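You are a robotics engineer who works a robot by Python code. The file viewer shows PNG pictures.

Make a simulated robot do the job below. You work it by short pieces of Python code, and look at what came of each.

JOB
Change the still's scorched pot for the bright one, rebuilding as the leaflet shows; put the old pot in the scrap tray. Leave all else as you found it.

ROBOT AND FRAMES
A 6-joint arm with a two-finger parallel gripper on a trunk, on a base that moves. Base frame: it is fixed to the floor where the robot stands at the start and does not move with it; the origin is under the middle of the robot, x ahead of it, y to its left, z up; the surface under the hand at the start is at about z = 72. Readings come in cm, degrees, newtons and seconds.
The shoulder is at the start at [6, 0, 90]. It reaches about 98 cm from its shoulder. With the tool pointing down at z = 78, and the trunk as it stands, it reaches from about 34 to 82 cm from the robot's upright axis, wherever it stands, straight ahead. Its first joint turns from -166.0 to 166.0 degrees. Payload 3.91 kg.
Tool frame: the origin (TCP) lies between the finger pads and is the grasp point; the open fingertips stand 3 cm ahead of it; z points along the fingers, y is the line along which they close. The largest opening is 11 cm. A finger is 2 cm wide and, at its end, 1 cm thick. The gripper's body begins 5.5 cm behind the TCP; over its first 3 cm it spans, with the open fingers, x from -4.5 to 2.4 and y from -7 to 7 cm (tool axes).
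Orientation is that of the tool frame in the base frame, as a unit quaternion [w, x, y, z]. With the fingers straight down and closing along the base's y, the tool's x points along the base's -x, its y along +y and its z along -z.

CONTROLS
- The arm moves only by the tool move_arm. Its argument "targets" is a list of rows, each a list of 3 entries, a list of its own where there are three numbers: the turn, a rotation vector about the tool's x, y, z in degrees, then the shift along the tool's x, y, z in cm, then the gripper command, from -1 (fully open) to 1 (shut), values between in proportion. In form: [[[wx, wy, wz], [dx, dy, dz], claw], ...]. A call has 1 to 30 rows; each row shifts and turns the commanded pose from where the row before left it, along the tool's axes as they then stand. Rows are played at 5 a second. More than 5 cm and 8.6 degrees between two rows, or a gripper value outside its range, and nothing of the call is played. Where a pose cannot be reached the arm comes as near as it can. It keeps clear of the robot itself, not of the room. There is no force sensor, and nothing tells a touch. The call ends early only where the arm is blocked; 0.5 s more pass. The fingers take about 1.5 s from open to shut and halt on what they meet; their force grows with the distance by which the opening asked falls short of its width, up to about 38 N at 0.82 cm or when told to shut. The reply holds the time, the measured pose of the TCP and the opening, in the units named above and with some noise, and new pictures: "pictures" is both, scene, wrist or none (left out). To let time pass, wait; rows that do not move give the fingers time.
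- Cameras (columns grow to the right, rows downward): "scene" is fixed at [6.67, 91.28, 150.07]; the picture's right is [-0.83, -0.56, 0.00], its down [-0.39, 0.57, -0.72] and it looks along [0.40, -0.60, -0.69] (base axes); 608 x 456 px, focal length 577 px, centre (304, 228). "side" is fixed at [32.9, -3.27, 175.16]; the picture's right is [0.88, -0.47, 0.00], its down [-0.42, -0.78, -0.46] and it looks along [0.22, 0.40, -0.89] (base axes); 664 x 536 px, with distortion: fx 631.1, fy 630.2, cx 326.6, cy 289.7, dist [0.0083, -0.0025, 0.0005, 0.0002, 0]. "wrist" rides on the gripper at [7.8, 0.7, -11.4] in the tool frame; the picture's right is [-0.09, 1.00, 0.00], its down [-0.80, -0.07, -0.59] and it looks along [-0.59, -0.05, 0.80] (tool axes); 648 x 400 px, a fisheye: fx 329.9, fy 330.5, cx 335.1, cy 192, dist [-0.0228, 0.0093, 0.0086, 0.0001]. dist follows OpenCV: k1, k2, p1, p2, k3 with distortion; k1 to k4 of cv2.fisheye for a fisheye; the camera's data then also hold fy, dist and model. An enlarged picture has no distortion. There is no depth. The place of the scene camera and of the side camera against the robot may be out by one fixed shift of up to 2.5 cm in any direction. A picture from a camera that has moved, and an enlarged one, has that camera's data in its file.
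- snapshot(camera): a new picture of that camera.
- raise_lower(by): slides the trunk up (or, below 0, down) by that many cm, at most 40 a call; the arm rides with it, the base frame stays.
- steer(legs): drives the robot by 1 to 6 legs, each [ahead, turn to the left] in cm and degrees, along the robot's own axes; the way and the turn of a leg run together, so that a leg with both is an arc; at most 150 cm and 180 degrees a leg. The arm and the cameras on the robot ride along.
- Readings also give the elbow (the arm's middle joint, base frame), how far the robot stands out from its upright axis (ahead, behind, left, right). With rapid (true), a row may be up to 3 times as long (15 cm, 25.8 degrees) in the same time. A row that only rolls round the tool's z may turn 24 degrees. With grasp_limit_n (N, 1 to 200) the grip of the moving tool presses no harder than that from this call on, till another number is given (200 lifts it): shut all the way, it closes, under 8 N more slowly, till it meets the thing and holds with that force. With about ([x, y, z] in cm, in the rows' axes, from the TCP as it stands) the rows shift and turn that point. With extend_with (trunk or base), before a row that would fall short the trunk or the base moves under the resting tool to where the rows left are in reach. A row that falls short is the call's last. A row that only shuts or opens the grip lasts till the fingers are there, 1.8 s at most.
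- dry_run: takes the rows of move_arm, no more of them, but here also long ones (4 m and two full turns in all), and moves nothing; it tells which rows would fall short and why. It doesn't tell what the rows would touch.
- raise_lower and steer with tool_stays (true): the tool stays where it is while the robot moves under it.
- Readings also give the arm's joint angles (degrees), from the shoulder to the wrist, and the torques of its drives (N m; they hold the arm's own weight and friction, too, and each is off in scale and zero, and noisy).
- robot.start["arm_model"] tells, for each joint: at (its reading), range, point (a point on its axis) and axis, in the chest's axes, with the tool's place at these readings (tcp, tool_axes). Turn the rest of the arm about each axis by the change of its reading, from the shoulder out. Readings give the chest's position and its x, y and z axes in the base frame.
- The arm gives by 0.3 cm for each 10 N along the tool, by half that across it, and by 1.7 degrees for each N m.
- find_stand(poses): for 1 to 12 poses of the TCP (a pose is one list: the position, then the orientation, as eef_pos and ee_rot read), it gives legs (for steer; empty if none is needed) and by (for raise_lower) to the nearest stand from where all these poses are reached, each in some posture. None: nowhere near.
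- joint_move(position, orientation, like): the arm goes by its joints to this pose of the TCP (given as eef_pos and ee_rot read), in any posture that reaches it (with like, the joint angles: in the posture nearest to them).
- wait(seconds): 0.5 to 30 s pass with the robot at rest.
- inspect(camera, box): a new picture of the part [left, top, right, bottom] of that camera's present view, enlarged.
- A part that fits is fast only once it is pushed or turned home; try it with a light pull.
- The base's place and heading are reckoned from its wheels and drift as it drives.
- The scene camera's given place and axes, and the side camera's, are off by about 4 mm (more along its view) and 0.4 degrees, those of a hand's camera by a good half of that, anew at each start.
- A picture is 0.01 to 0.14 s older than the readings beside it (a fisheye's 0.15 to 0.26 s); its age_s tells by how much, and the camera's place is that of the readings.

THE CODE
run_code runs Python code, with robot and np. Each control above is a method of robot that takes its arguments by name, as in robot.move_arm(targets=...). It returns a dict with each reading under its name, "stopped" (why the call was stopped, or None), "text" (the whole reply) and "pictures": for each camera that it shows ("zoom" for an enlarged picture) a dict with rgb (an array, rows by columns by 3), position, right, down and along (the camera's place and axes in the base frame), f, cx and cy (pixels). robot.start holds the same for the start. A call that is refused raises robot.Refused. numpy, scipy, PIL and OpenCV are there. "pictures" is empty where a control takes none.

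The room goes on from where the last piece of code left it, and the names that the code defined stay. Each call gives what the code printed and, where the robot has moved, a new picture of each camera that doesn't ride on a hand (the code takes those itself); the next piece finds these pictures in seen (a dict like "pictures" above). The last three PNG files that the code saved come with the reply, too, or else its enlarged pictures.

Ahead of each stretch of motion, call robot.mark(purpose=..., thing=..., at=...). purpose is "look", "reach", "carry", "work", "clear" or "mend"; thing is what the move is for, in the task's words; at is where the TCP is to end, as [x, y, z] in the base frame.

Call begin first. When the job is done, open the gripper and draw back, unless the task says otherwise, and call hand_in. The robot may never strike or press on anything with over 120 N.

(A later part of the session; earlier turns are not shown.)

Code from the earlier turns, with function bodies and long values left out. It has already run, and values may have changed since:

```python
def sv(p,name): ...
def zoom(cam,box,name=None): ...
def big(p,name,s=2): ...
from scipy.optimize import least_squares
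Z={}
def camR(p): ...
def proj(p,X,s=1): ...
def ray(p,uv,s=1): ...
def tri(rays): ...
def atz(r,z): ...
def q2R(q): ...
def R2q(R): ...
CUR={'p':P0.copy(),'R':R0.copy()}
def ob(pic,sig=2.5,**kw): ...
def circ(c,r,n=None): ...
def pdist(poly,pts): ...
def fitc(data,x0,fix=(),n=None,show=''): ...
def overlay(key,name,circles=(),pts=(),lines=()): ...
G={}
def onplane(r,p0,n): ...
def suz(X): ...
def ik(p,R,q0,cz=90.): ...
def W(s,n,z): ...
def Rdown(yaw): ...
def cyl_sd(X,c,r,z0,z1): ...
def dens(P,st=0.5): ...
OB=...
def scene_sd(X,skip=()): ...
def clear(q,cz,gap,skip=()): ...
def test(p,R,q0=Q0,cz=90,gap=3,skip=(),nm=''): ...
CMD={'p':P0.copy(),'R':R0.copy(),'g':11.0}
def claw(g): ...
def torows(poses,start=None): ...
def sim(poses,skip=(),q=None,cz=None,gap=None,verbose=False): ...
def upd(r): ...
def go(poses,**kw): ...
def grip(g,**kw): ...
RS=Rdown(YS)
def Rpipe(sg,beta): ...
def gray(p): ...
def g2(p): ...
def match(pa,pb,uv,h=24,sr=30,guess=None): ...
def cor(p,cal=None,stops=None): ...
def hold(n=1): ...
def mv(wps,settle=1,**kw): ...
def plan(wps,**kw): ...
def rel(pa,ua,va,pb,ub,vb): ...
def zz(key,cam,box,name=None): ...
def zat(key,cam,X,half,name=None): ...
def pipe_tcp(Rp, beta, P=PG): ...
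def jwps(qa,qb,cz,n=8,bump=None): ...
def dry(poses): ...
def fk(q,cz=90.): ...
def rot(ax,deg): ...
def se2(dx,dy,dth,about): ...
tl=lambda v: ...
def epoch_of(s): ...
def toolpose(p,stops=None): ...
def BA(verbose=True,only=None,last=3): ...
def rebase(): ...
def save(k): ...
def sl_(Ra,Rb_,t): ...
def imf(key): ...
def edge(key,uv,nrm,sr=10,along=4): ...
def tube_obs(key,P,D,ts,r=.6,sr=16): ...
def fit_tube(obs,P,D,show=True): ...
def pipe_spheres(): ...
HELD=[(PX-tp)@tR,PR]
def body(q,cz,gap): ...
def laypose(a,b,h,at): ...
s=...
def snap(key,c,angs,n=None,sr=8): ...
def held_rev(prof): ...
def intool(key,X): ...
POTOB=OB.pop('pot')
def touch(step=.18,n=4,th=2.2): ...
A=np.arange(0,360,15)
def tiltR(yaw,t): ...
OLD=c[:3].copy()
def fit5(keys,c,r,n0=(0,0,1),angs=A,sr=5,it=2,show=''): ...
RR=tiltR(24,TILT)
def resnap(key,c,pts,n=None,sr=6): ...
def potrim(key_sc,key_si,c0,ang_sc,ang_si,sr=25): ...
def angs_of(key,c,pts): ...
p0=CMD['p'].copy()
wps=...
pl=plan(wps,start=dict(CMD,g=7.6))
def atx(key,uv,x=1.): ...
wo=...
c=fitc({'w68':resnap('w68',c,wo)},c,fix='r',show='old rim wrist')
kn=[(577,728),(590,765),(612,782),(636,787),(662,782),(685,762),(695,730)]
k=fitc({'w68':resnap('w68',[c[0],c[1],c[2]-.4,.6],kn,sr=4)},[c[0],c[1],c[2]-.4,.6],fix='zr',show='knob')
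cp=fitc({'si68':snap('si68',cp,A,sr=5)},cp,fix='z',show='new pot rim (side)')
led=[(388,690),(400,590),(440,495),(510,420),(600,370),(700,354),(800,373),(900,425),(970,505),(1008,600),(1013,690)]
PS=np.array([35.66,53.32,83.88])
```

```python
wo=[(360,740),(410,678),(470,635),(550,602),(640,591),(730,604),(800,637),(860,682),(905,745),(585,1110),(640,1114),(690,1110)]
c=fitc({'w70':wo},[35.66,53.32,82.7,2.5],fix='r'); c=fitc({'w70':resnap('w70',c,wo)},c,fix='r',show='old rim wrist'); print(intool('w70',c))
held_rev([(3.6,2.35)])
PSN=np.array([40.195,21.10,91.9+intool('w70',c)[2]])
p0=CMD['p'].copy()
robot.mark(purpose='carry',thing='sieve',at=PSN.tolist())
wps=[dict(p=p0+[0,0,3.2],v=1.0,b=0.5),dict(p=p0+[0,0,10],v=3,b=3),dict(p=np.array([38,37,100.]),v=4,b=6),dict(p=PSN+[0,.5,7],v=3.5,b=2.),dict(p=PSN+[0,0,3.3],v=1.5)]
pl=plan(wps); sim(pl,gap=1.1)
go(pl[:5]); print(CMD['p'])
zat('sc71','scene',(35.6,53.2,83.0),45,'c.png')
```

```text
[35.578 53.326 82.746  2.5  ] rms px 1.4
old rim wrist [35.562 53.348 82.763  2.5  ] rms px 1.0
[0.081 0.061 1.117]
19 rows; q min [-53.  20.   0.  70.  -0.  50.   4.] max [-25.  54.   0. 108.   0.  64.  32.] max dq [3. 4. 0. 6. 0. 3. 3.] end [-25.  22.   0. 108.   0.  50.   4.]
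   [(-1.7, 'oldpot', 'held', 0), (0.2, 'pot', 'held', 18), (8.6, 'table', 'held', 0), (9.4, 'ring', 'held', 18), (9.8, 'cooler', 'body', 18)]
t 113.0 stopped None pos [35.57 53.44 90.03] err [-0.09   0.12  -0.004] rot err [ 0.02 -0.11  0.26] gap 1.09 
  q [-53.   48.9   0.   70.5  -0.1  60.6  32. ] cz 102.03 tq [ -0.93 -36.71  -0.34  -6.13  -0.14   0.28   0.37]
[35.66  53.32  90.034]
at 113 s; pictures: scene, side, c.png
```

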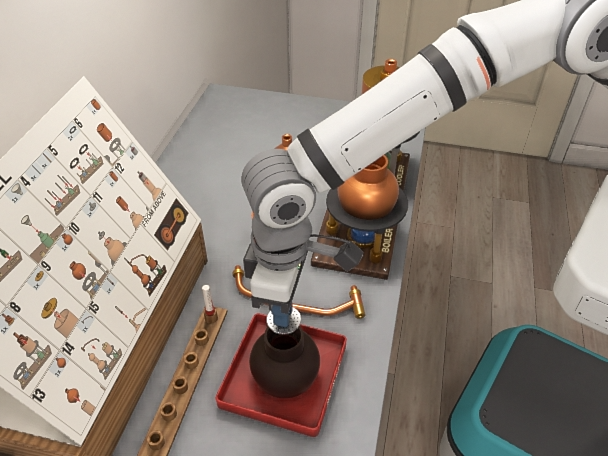

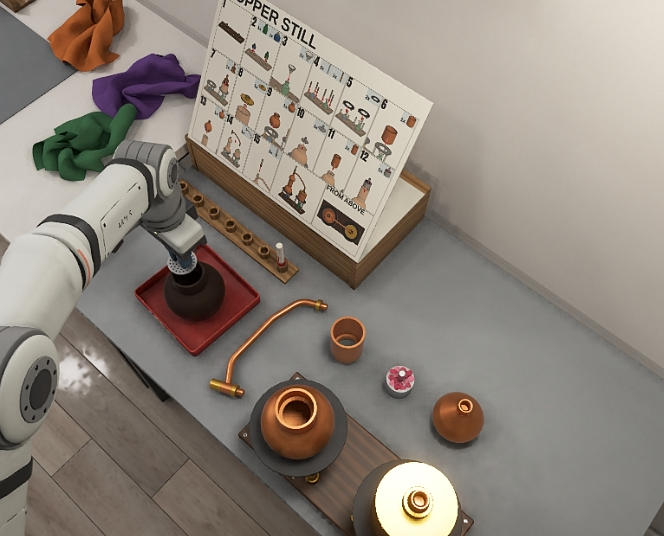

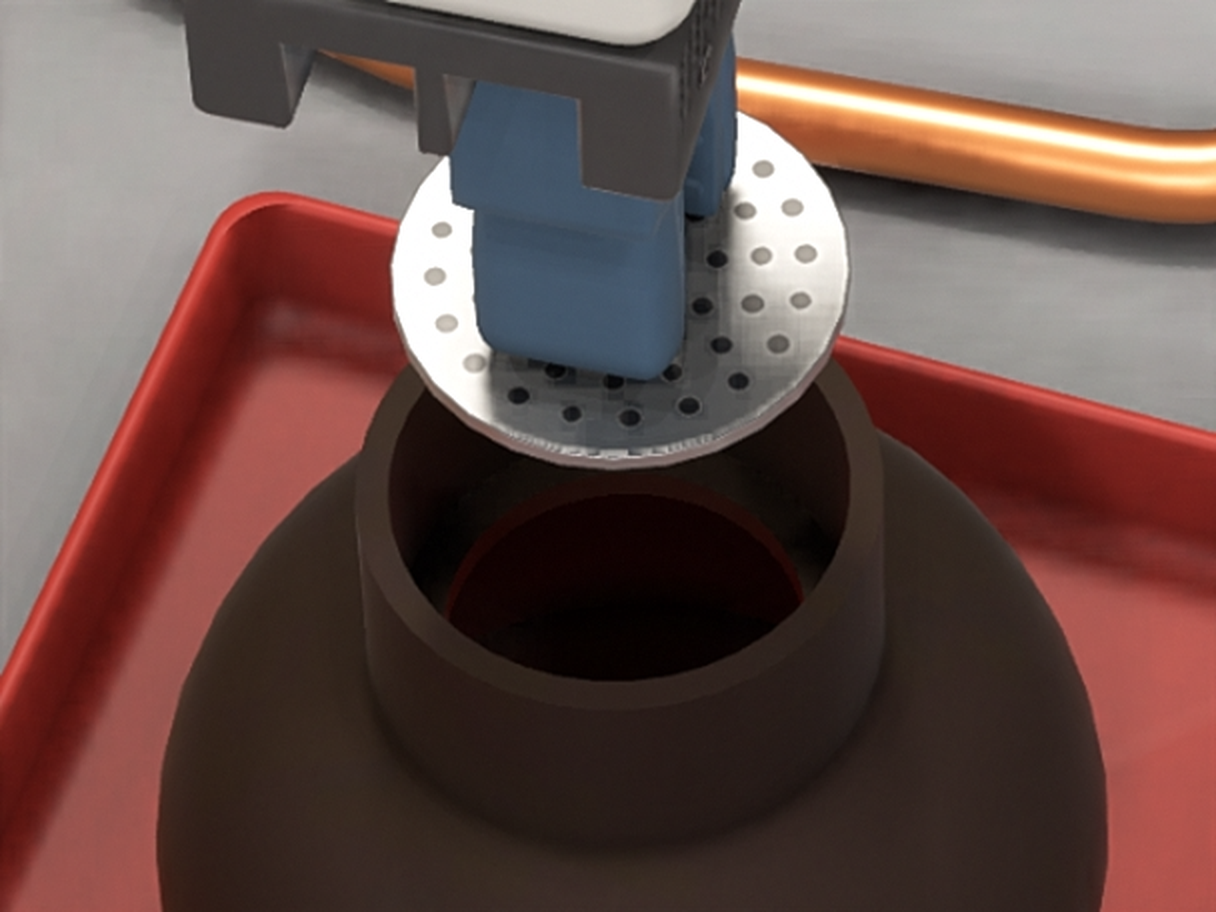

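```python
rest=pl[5:]
rest=[(p+[0,0,.2*(i+1)/len(rest)],R,g) for i,(p,R,g) in enumerate(rest)]
go(rest+[rest[-1]]*2)
zz('w72','wrist',[250,70,430,230],'a.png')
zat('sc72','scene',(40.19,21.1,92.3),28,'b.png')
zat('si72','side',(40.19,21.1,92.3),30,'c.png')
```

```text
t 116.5 stopped None pos [40.43 21.04 96.62] err [ 0.235 -0.06   0.103] rot err [-0.09 -0.13  0.26] gap 1.09 
  q [-25.   22.    0.  107.3  -0.1  50.6   4. ] cz 102.03 tq [ -0.69 -24.29  -0.3   -5.33  -0.13   0.29   0.34]
at 117 s; pictures: scene, side, a.png, b.png, c.png
```

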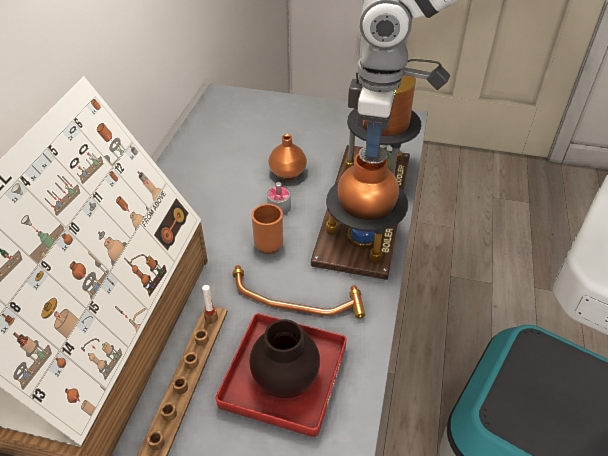

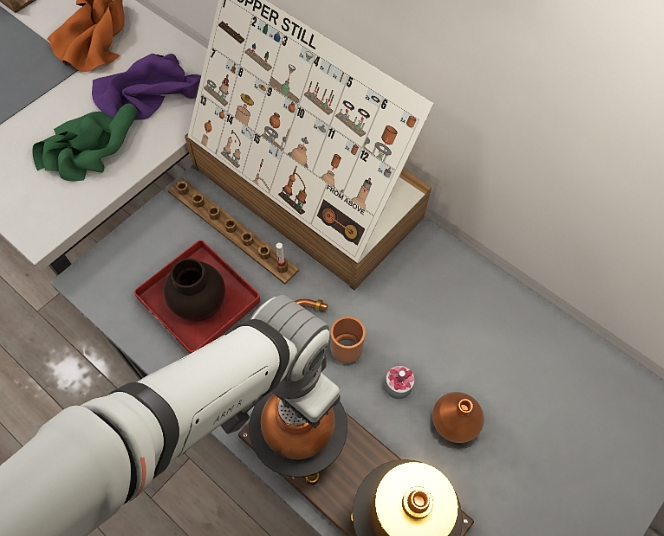

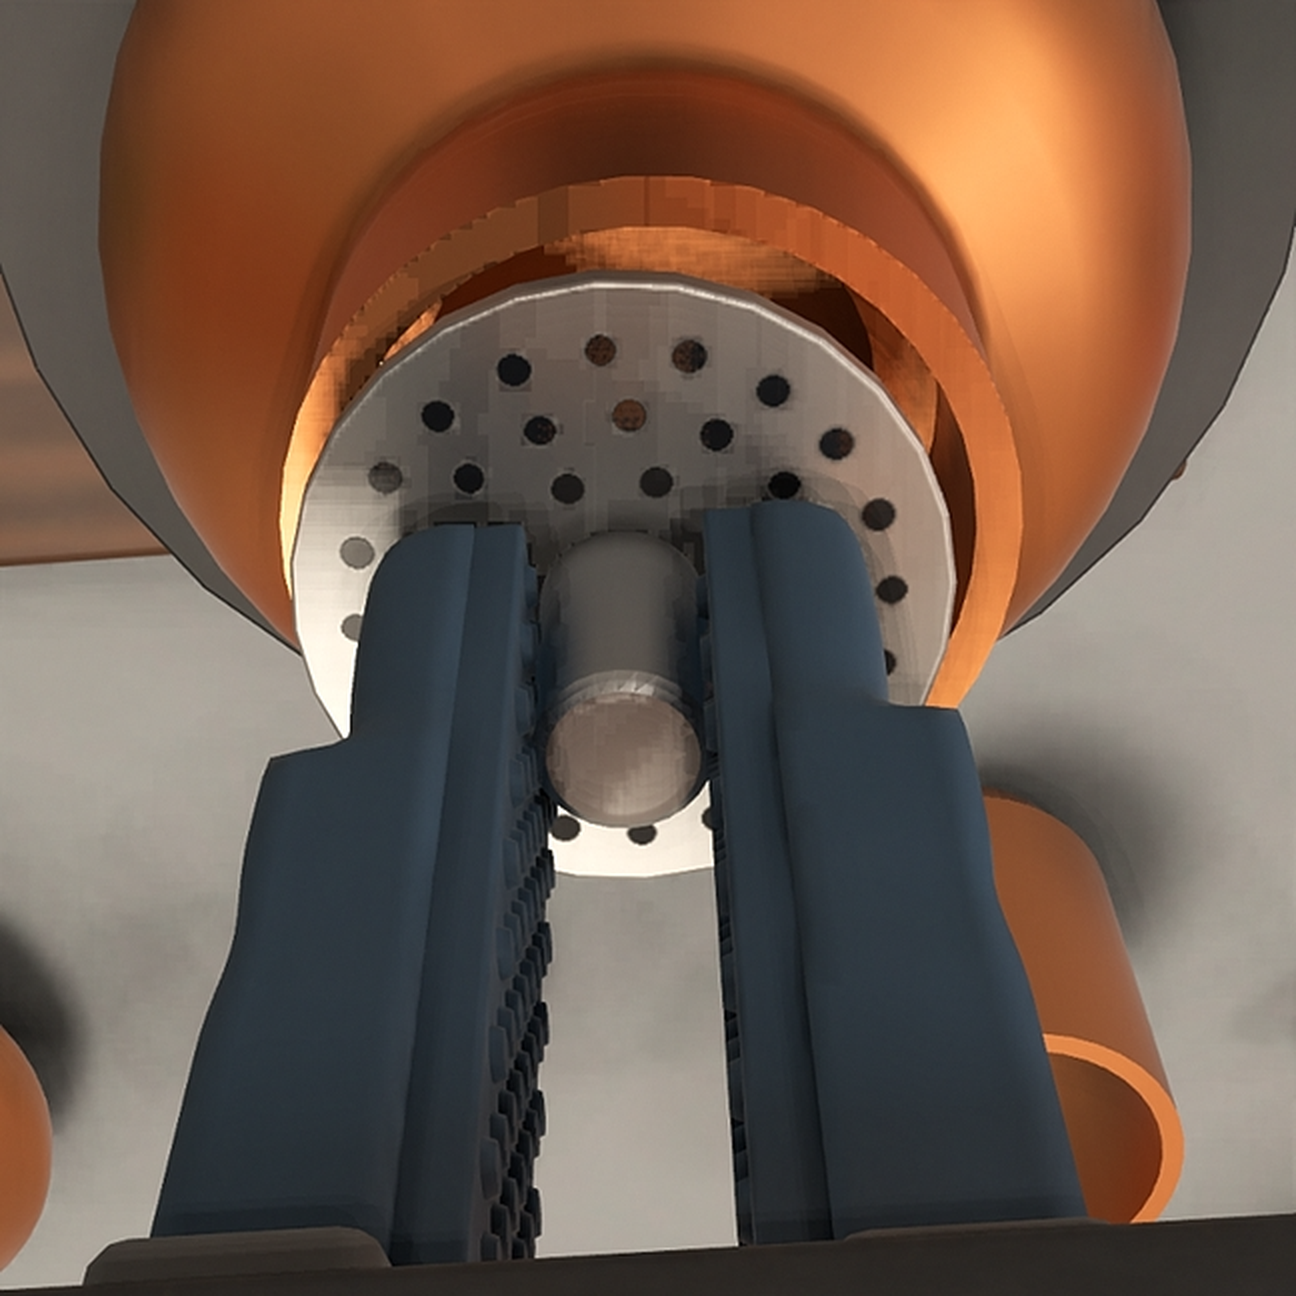

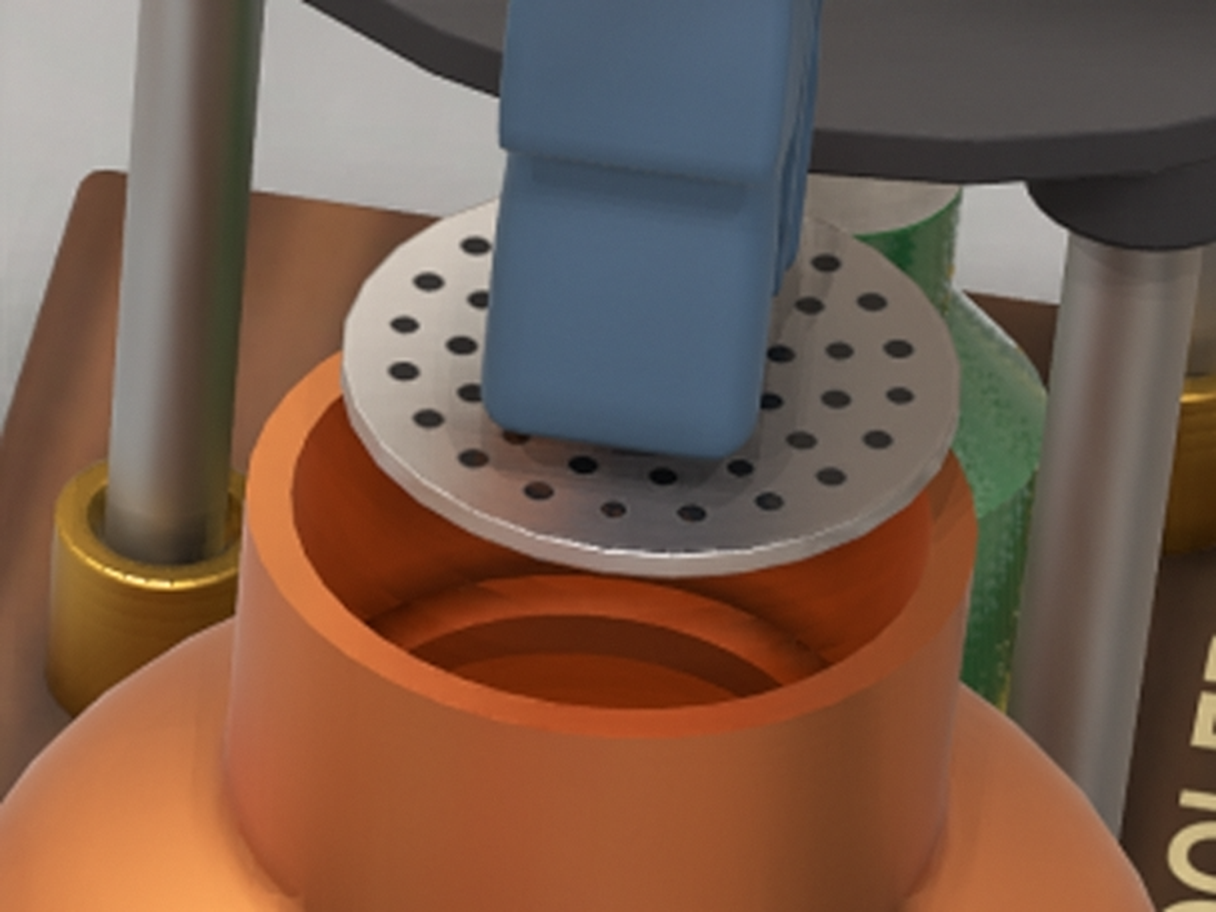

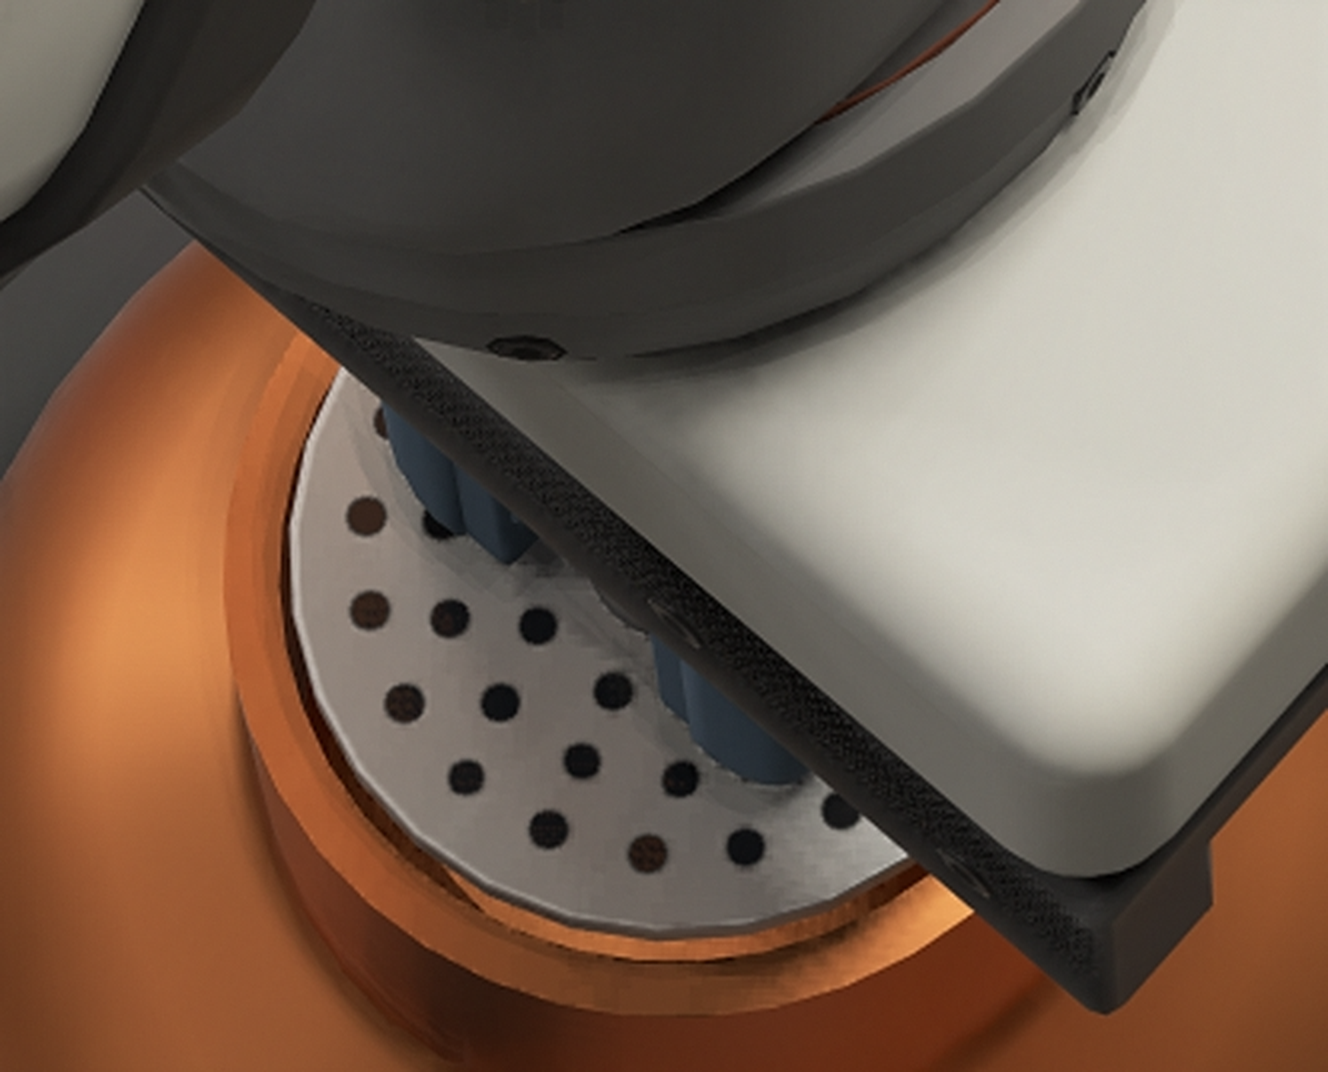

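```python
def fit2(d,c,fix='',show='',sr=6):
    c=fitc(d,c,fix=fix,show=show+' raw')
    return fitc({k:resnap(k,c,v,sr=sr) for k,v in d.items()},c,fix=fix,show=show)
rim={'sc72':[(292,490),(305,440),(335,402),(310,558),(360,618),(440,672),(520,700),(620,710),(720,703),(810,673),(880,620),(922,560),(930,520)],
     'si72':[(281,570),(288,500),(292,660),(325,750),(385,835),(470,905),(560,946),(680,961),(780,950),(860,920),(925,878)]}
disc={'sc72':[(342,385),(352,425),(385,472),(440,520),(520,557),(600,574),(680,577),(770,567),(850,537),(915,495)],
      'si72':[(288,540),(292,630),(315,725),(360,795),(410,855),(500,905),(590,933),(690,940),(790,922),(870,892)]}
cr=fit2(rim,[40.19,21.1,91.9,2.5],show='rim')
cd=fit2(disc,[40.19,21.1,92.9,2.35],show='disc bottom')
print('need',cr-cd)
rw=[(440,292),(480,268),(560,237),(650,226),(740,237),(820,270),(880,315),(930,375),(965,450),(977,520),(968,590)]
dw=[(300,535),(310,495),(335,425),(380,367),(440,318),(520,283),(600,271),(680,273),(760,296),(830,335),(880,380),(920,440),(948,510),(957,585),(947,660),(590,874),(640,877),(690,871)]
dW=fit2({'w72':dw},[40.19,21.1,93.1,2.38],fix='r',show='disc wrist')
rW=fit2({'w72':rw},[40.19,21.1,91.9,2.5],fix='r',show='rim wrist')
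rW=fit2({'w72':rw},[40.19,21.1,91.9,2.5],fix='z',show='rim wrist')
overlay('w72','a.png',circles=[dW,rW,[*rW[:3],2.85]])
```

```text
rim raw [40.19  21.084 91.883  2.478] rms px 2.4
rim [40.189 21.087 91.889  2.48 ] rms px 2.2
disc bottom raw [40.072 20.851 92.982  2.39 ] rms px 2.9
disc bottom [40.073 20.849 92.987  2.388] rms px 3.9
need [ 0.115  0.237 -1.097  0.092]
disc wrist raw [40.007 21.043 93.227  2.38 ] rms px 3.0
disc wrist [40.006 21.024 93.24   2.38 ] rms px 2.6
rim wrist raw [40.115 21.23  92.203  2.5  ] rms px 0.7
rim wrist [40.19  21.298 91.944  2.5  ] rms px 1.0
rim wrist raw [40.257 21.275 91.9    2.55 ] rms px 0.7
rim wrist [40.21  21.305 91.9    2.507] rms px 1.0
at 117 s; pictures: a.png
```

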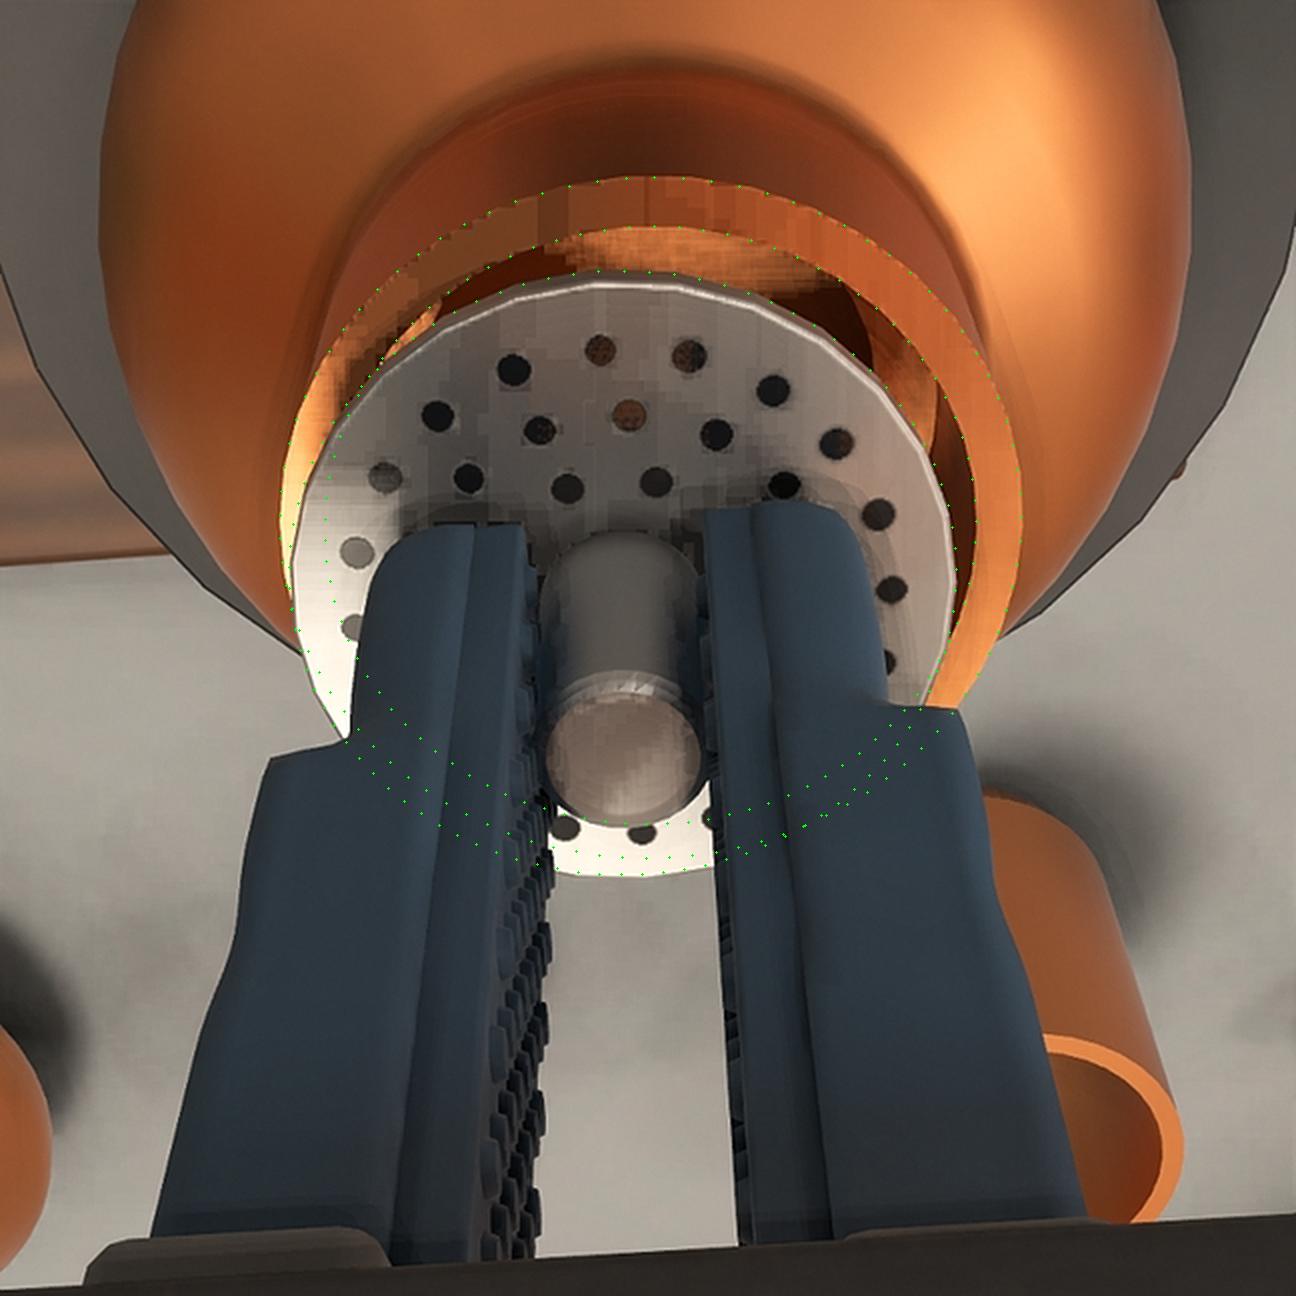

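```python
def track(d_old,c_old,key_new,c_new,sr=14):
    """move the edge points of the pictures d_old (circle c_old) to new pictures, guessing c_new"""
    out={}
    for (k,pts),kn in zip(d_old.items(),key_new):
        out[kn]=snap(kn,c_new,angs_of(k,c_old,pts),sr=sr)
    return out
p0=CMD['p'].copy(); dl=np.array([.12,.20,0])
go([(p0+dl*.7+[0,0,-.35],RS,0),(p0+dl+[0,0,-.8],RS,0)]+[(p0+dl+[0,0,-.8],RS,0)])
zat('sc73','scene',(40.19,21.1,92.3),28,'b.png')
zat('si73','side',(40.19,21.1,92.3),30,'c.png')
zz('w73','wrist',[250,70,430,230],'a.png')
```

```text
t 117.3 stopped None pos [40.33 21.07 95.56] err [ 0.015 -0.23  -0.157] rot err [-0.23 -0.04  0.26] gap 1.09 
  q [-25.2  22.9   0.  107.5  -0.1  49.6   4.1] cz 102.03 tq [ -1.15 -23.56  -0.31  -5.46  -0.06   0.17   0.41]
at 117 s; pictures: scene, side, b.png, c.png, a.png
```

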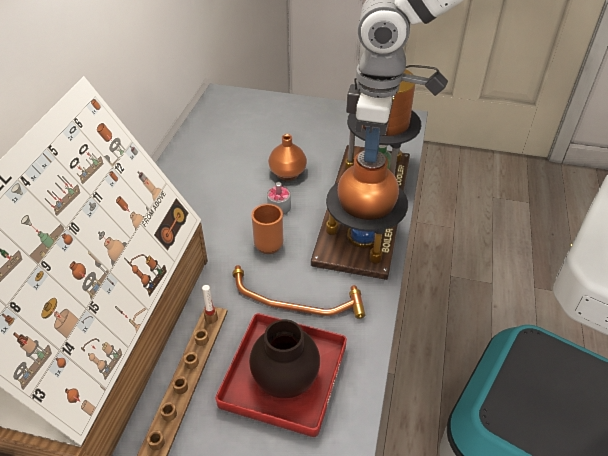

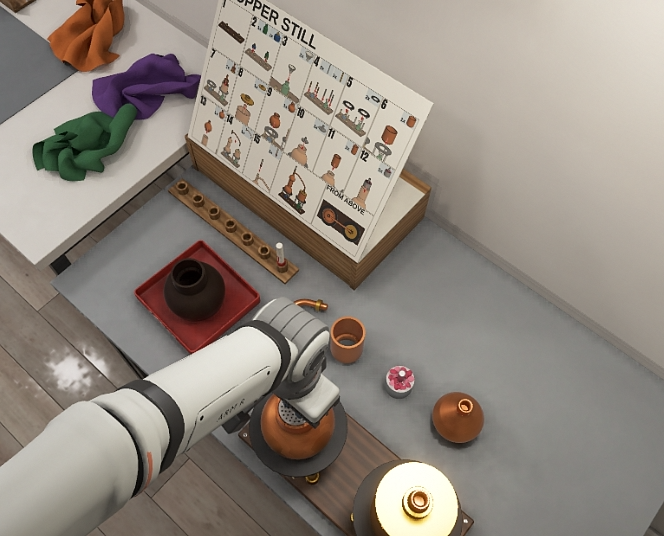

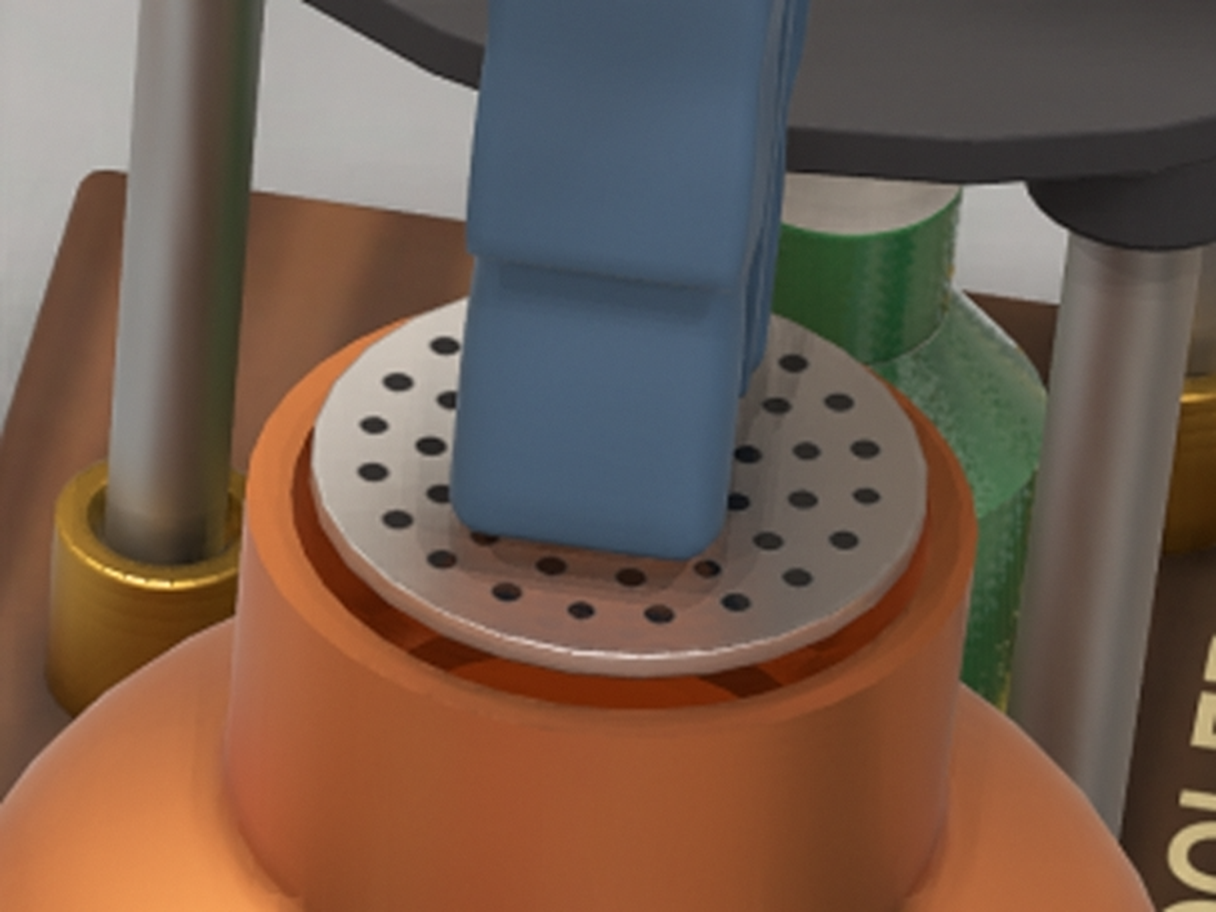

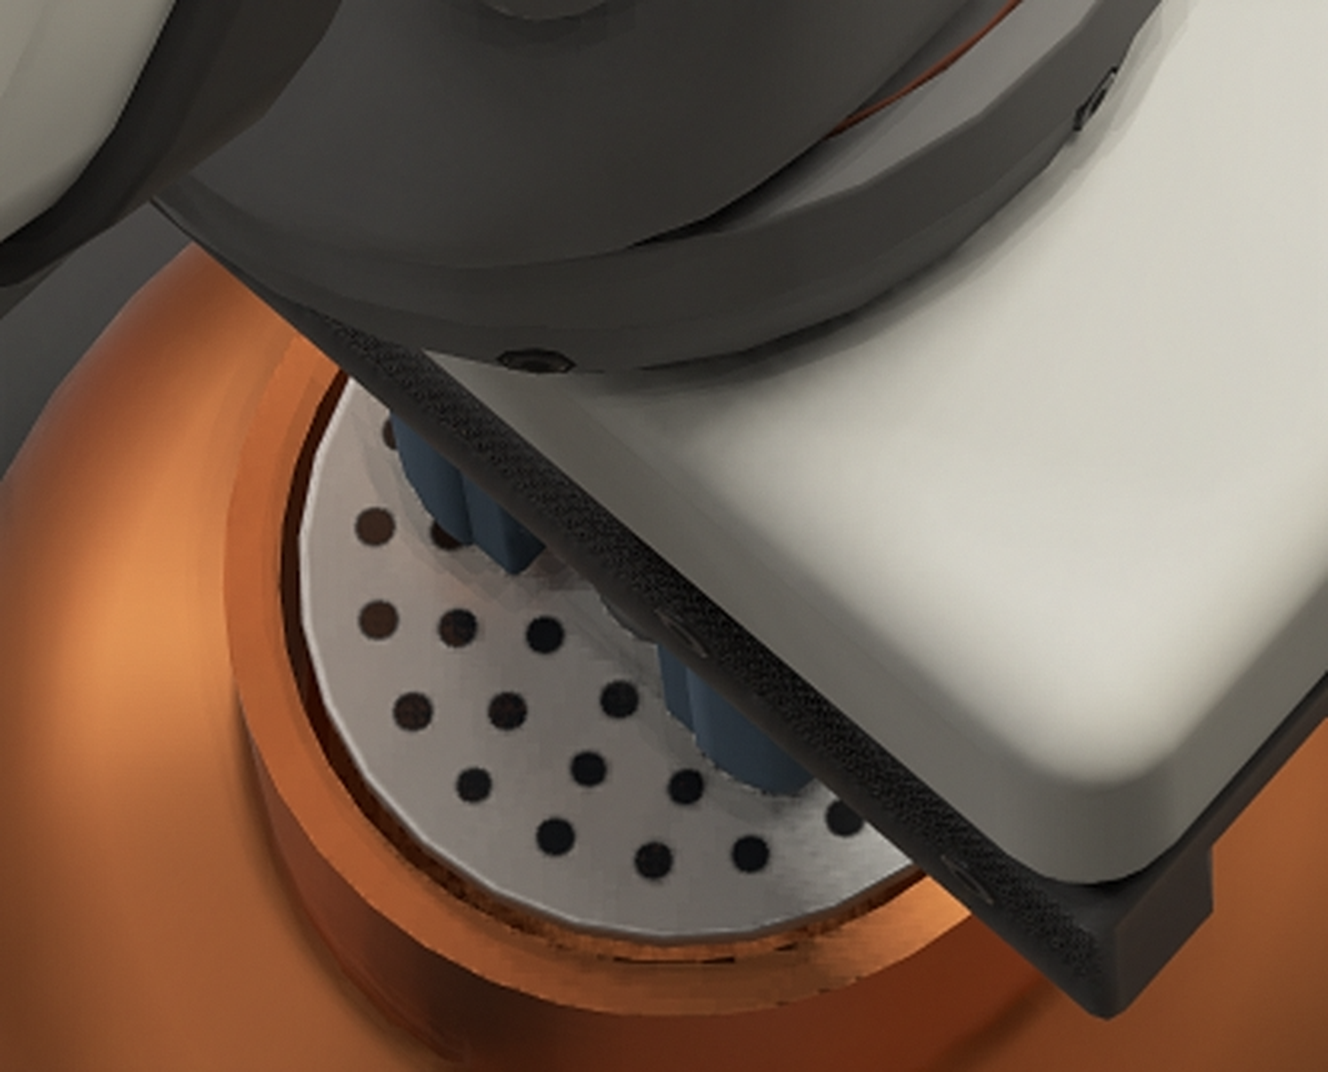

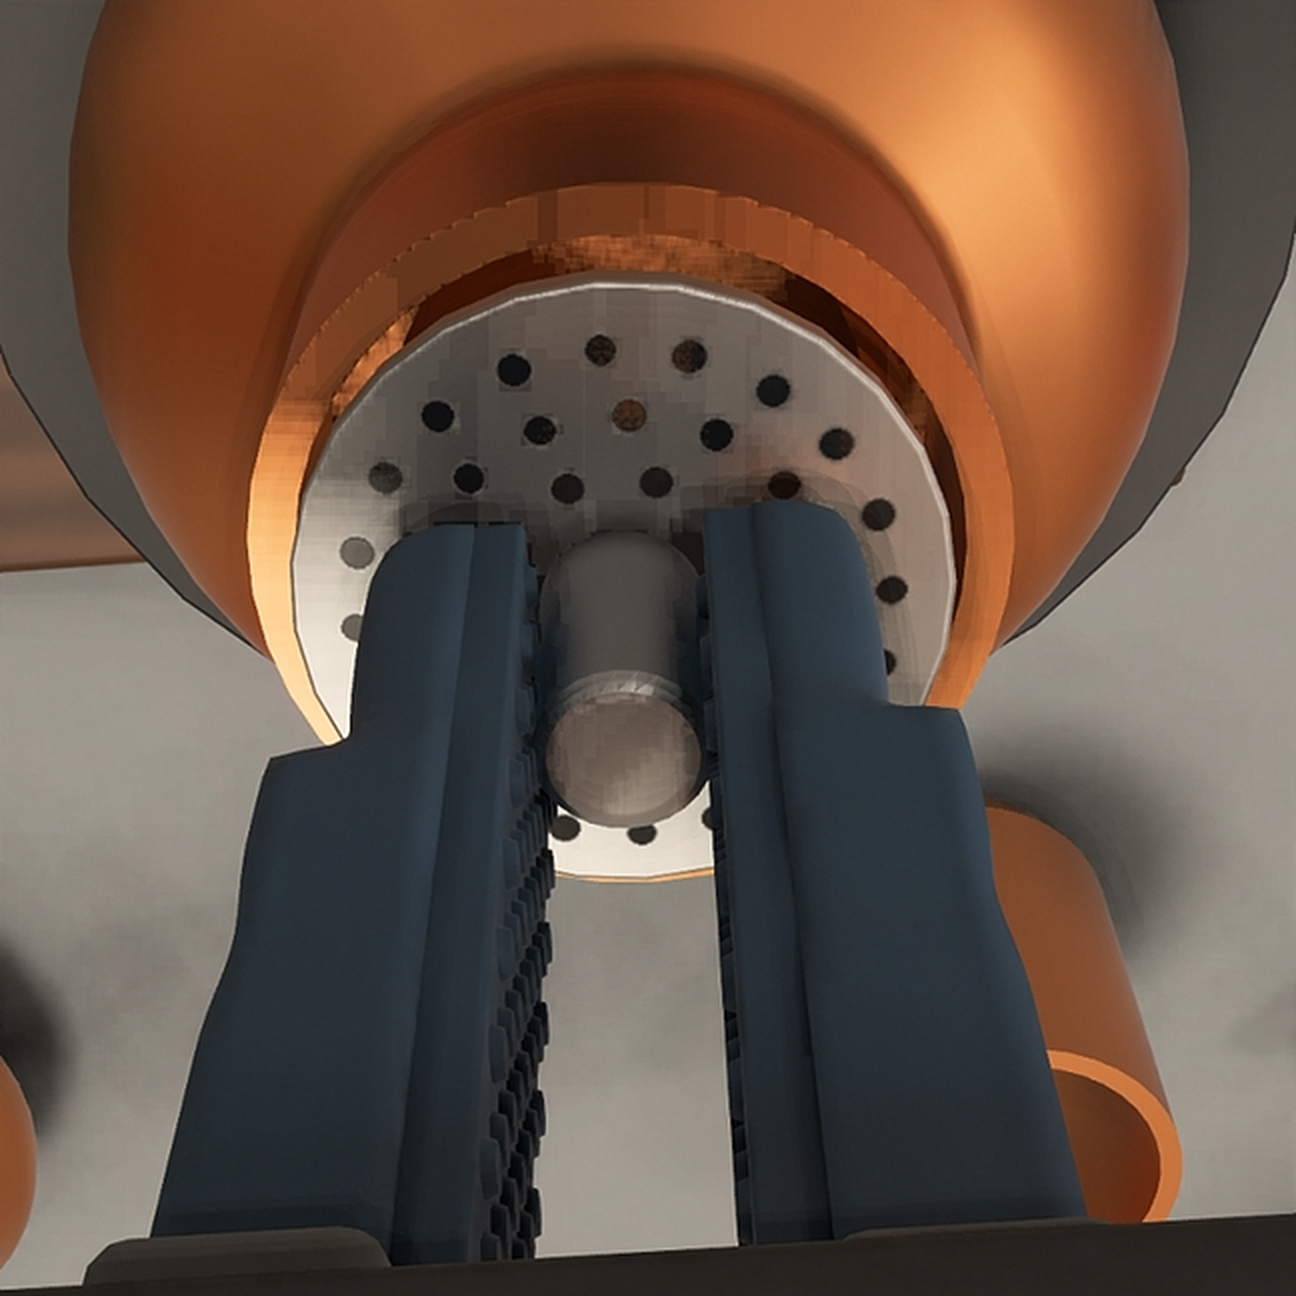

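```python
def shift3(X,pairs):
    """3D shift of a thing near X from pixel shifts: pairs = [(key_old,key_new,uv_old,uv_new)]"""
    def res(d):
        r=[]
        for ka,kb,ua,ub in pairs:
            ca,cb=cor(Z[ka]),cor(Z[kb]); o,dd=ray(ca,ua,2); P=o+dd*((np.array(X[:3])-o)@dd)
            r+=list(proj(cb,P+d,2)[0]-np.array(ub))
        return np.array(r)
    s=least_squares(res,np.zeros(3)); print('shift',s.x,'res',s.fun.round(1)); return s.x
pr=[('sc72','sc73',u,match('sc72','sc73',u,guess=(u[0]-31,u[1]+101),sr=12)[0]) for u in [(404,324),(612,510),(876,440)]]
pr+=[('si72','si73',u,match('si72','si73',u,h=30,guess=(u[0]+8,u[1]+9),sr=12)[0]) for u in [(368,610),(581,761),(744,847)]]
s=shift3([40.07,20.85,93.3],pr); print('disc now',cd[:3]+s,'need',cr[:3]-cd[:3]-s)
ro=[(248,520),(262,430),(300,355),(370,278),(460,217),(550,189),(630,182),(720,192),(820,232),(900,290),(965,365),(1000,440),(1014,520),(1003,610),(970,690),(255,600),(285,690),(320,740)]
rW=fit2({'w73':ro},[40.19,21.1,91.9,2.85],fix='r',show='rim wrist'); print(intool('w73',rW),intool('w72',dW))
```

```text
Traceback (most recent call last):
  File "code98", line 10, in <module>
    pr=[('sc72','sc73',u,match('sc72','sc73',u,guess=(u[0]-31,u[1]+101),sr=12)[0]) for u in [(404,324),(612,510),(876,440)]]
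                         ~~~~~^^^^^^^^^^^^^^^^^^^^^^^^^^^^^^^^^^^^^^^^^^^^^^^^
  File "code19", line 6, in match
    A=g2(pa);B=g2(pb);u,v=int(round(uv[0])),int(round(uv[1])); gu,gv=(u,v) if guess is None else (int(guess[0]),int(guess[1]))
  File "code19", line 4, in g2
    def g2(p): return cv2.resize(gray(p),None,fx=2,fy=2,interpolation=cv2.INTER_CUBIC)
                                 ~~~~^^^
  File "code19", line 3, in gray
    def gray(p): return cv2.cvtColor(np.asarray(p['rgb']).astype(np.uint8),cv2.COLOR_RGB2GRAY).astype(np.float32)
                                                ~^^^^^^^
TypeError: string indices must be integers, not 'str'
at 117 s; pictures: none, as the robot has not moved
```

```python
def mt(ka,kb,us,g=(0,0),h=24,sr=14): return [(ka,kb,u,match(Z[ka],Z[kb],u,h=h,guess=(u[0]+g[0],u[1]+g[1]),sr=sr)[0]) for u in us]
pr=mt('sc72','sc73',[(404,324),(612,510),(876,440)],(-31,101))+mt('si72','si73',[(368,610),(581,761),(744,847)],(8,9),h=30)
s=shift3([40.07,20.85,93.3],pr); print('disc now',cd[:3]+s,'need',cr[:3]-cd[:3]-s)
ro=[(248,520),(262,430),(300,355),(370,278),(460,217),(550,189),(630,182),(720,192),(820,232),(900,290),(965,365),(1000,440),(1014,520),(1003,610),(970,690),(255,600),(285,690),(320,740)]
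rW=fit2({'w73':ro},[40.19,21.1,91.9,2.85],fix='r',show='rim wrist'); print(intool('w73',rW),intool('w72',dW))
```

```text
shift [ 0.092  0.183 -0.903] res [ 0.5  1.3  0.3 -0.8  0.7 -0.   1.   0.  -0.2 -0.5  0.1 -0.4]
disc now [40.165 21.032 92.083] need [ 0.023  0.054 -0.194]
rim wrist raw [40.245 21.306 91.673  2.85 ] rms px 1.7
rim wrist [40.234 21.315 91.683  2.85 ] rms px 0.3
[0.07  0.043 4.034] [ 0.203 -0.003  3.277]
at 117 s; pictures: none, as the robot has not moved
```

```python
p0=CMD['p'].copy(); dl=np.array([.04,.05,0]); t0=CUR['tq'][1]
go([(p0+dl+[0,0,-z],RS,0) for z in (.2,.55,1.1,1.7,2.2,2.5,2.5)])
zat('sc74','scene',(40.19,21.1,92.3),28,'b.png')
zat('si74','side',(40.19,21.1,92.3),30,'c.png')
zz('w74','wrist',[250,70,430,230],'a.png')
print(CUR['tq'][1]-t0)
```

```text
t 118.7 stopped None pos [40.39 21.33 93.13] err [ 0.035 -0.02  -0.087] rot err [-0.09 -0.13  0.26] gap 1.09 
  q [-25.4  25.2   0.  108.6  -0.1  46.2   4.4] cz 102.03 tq [ -1.27 -25.57  -0.32  -5.25  -0.15   0.1    0.43]
-2.0100000000000016
at 119 s; pictures: scene, side, b.png, c.png, a.png
```

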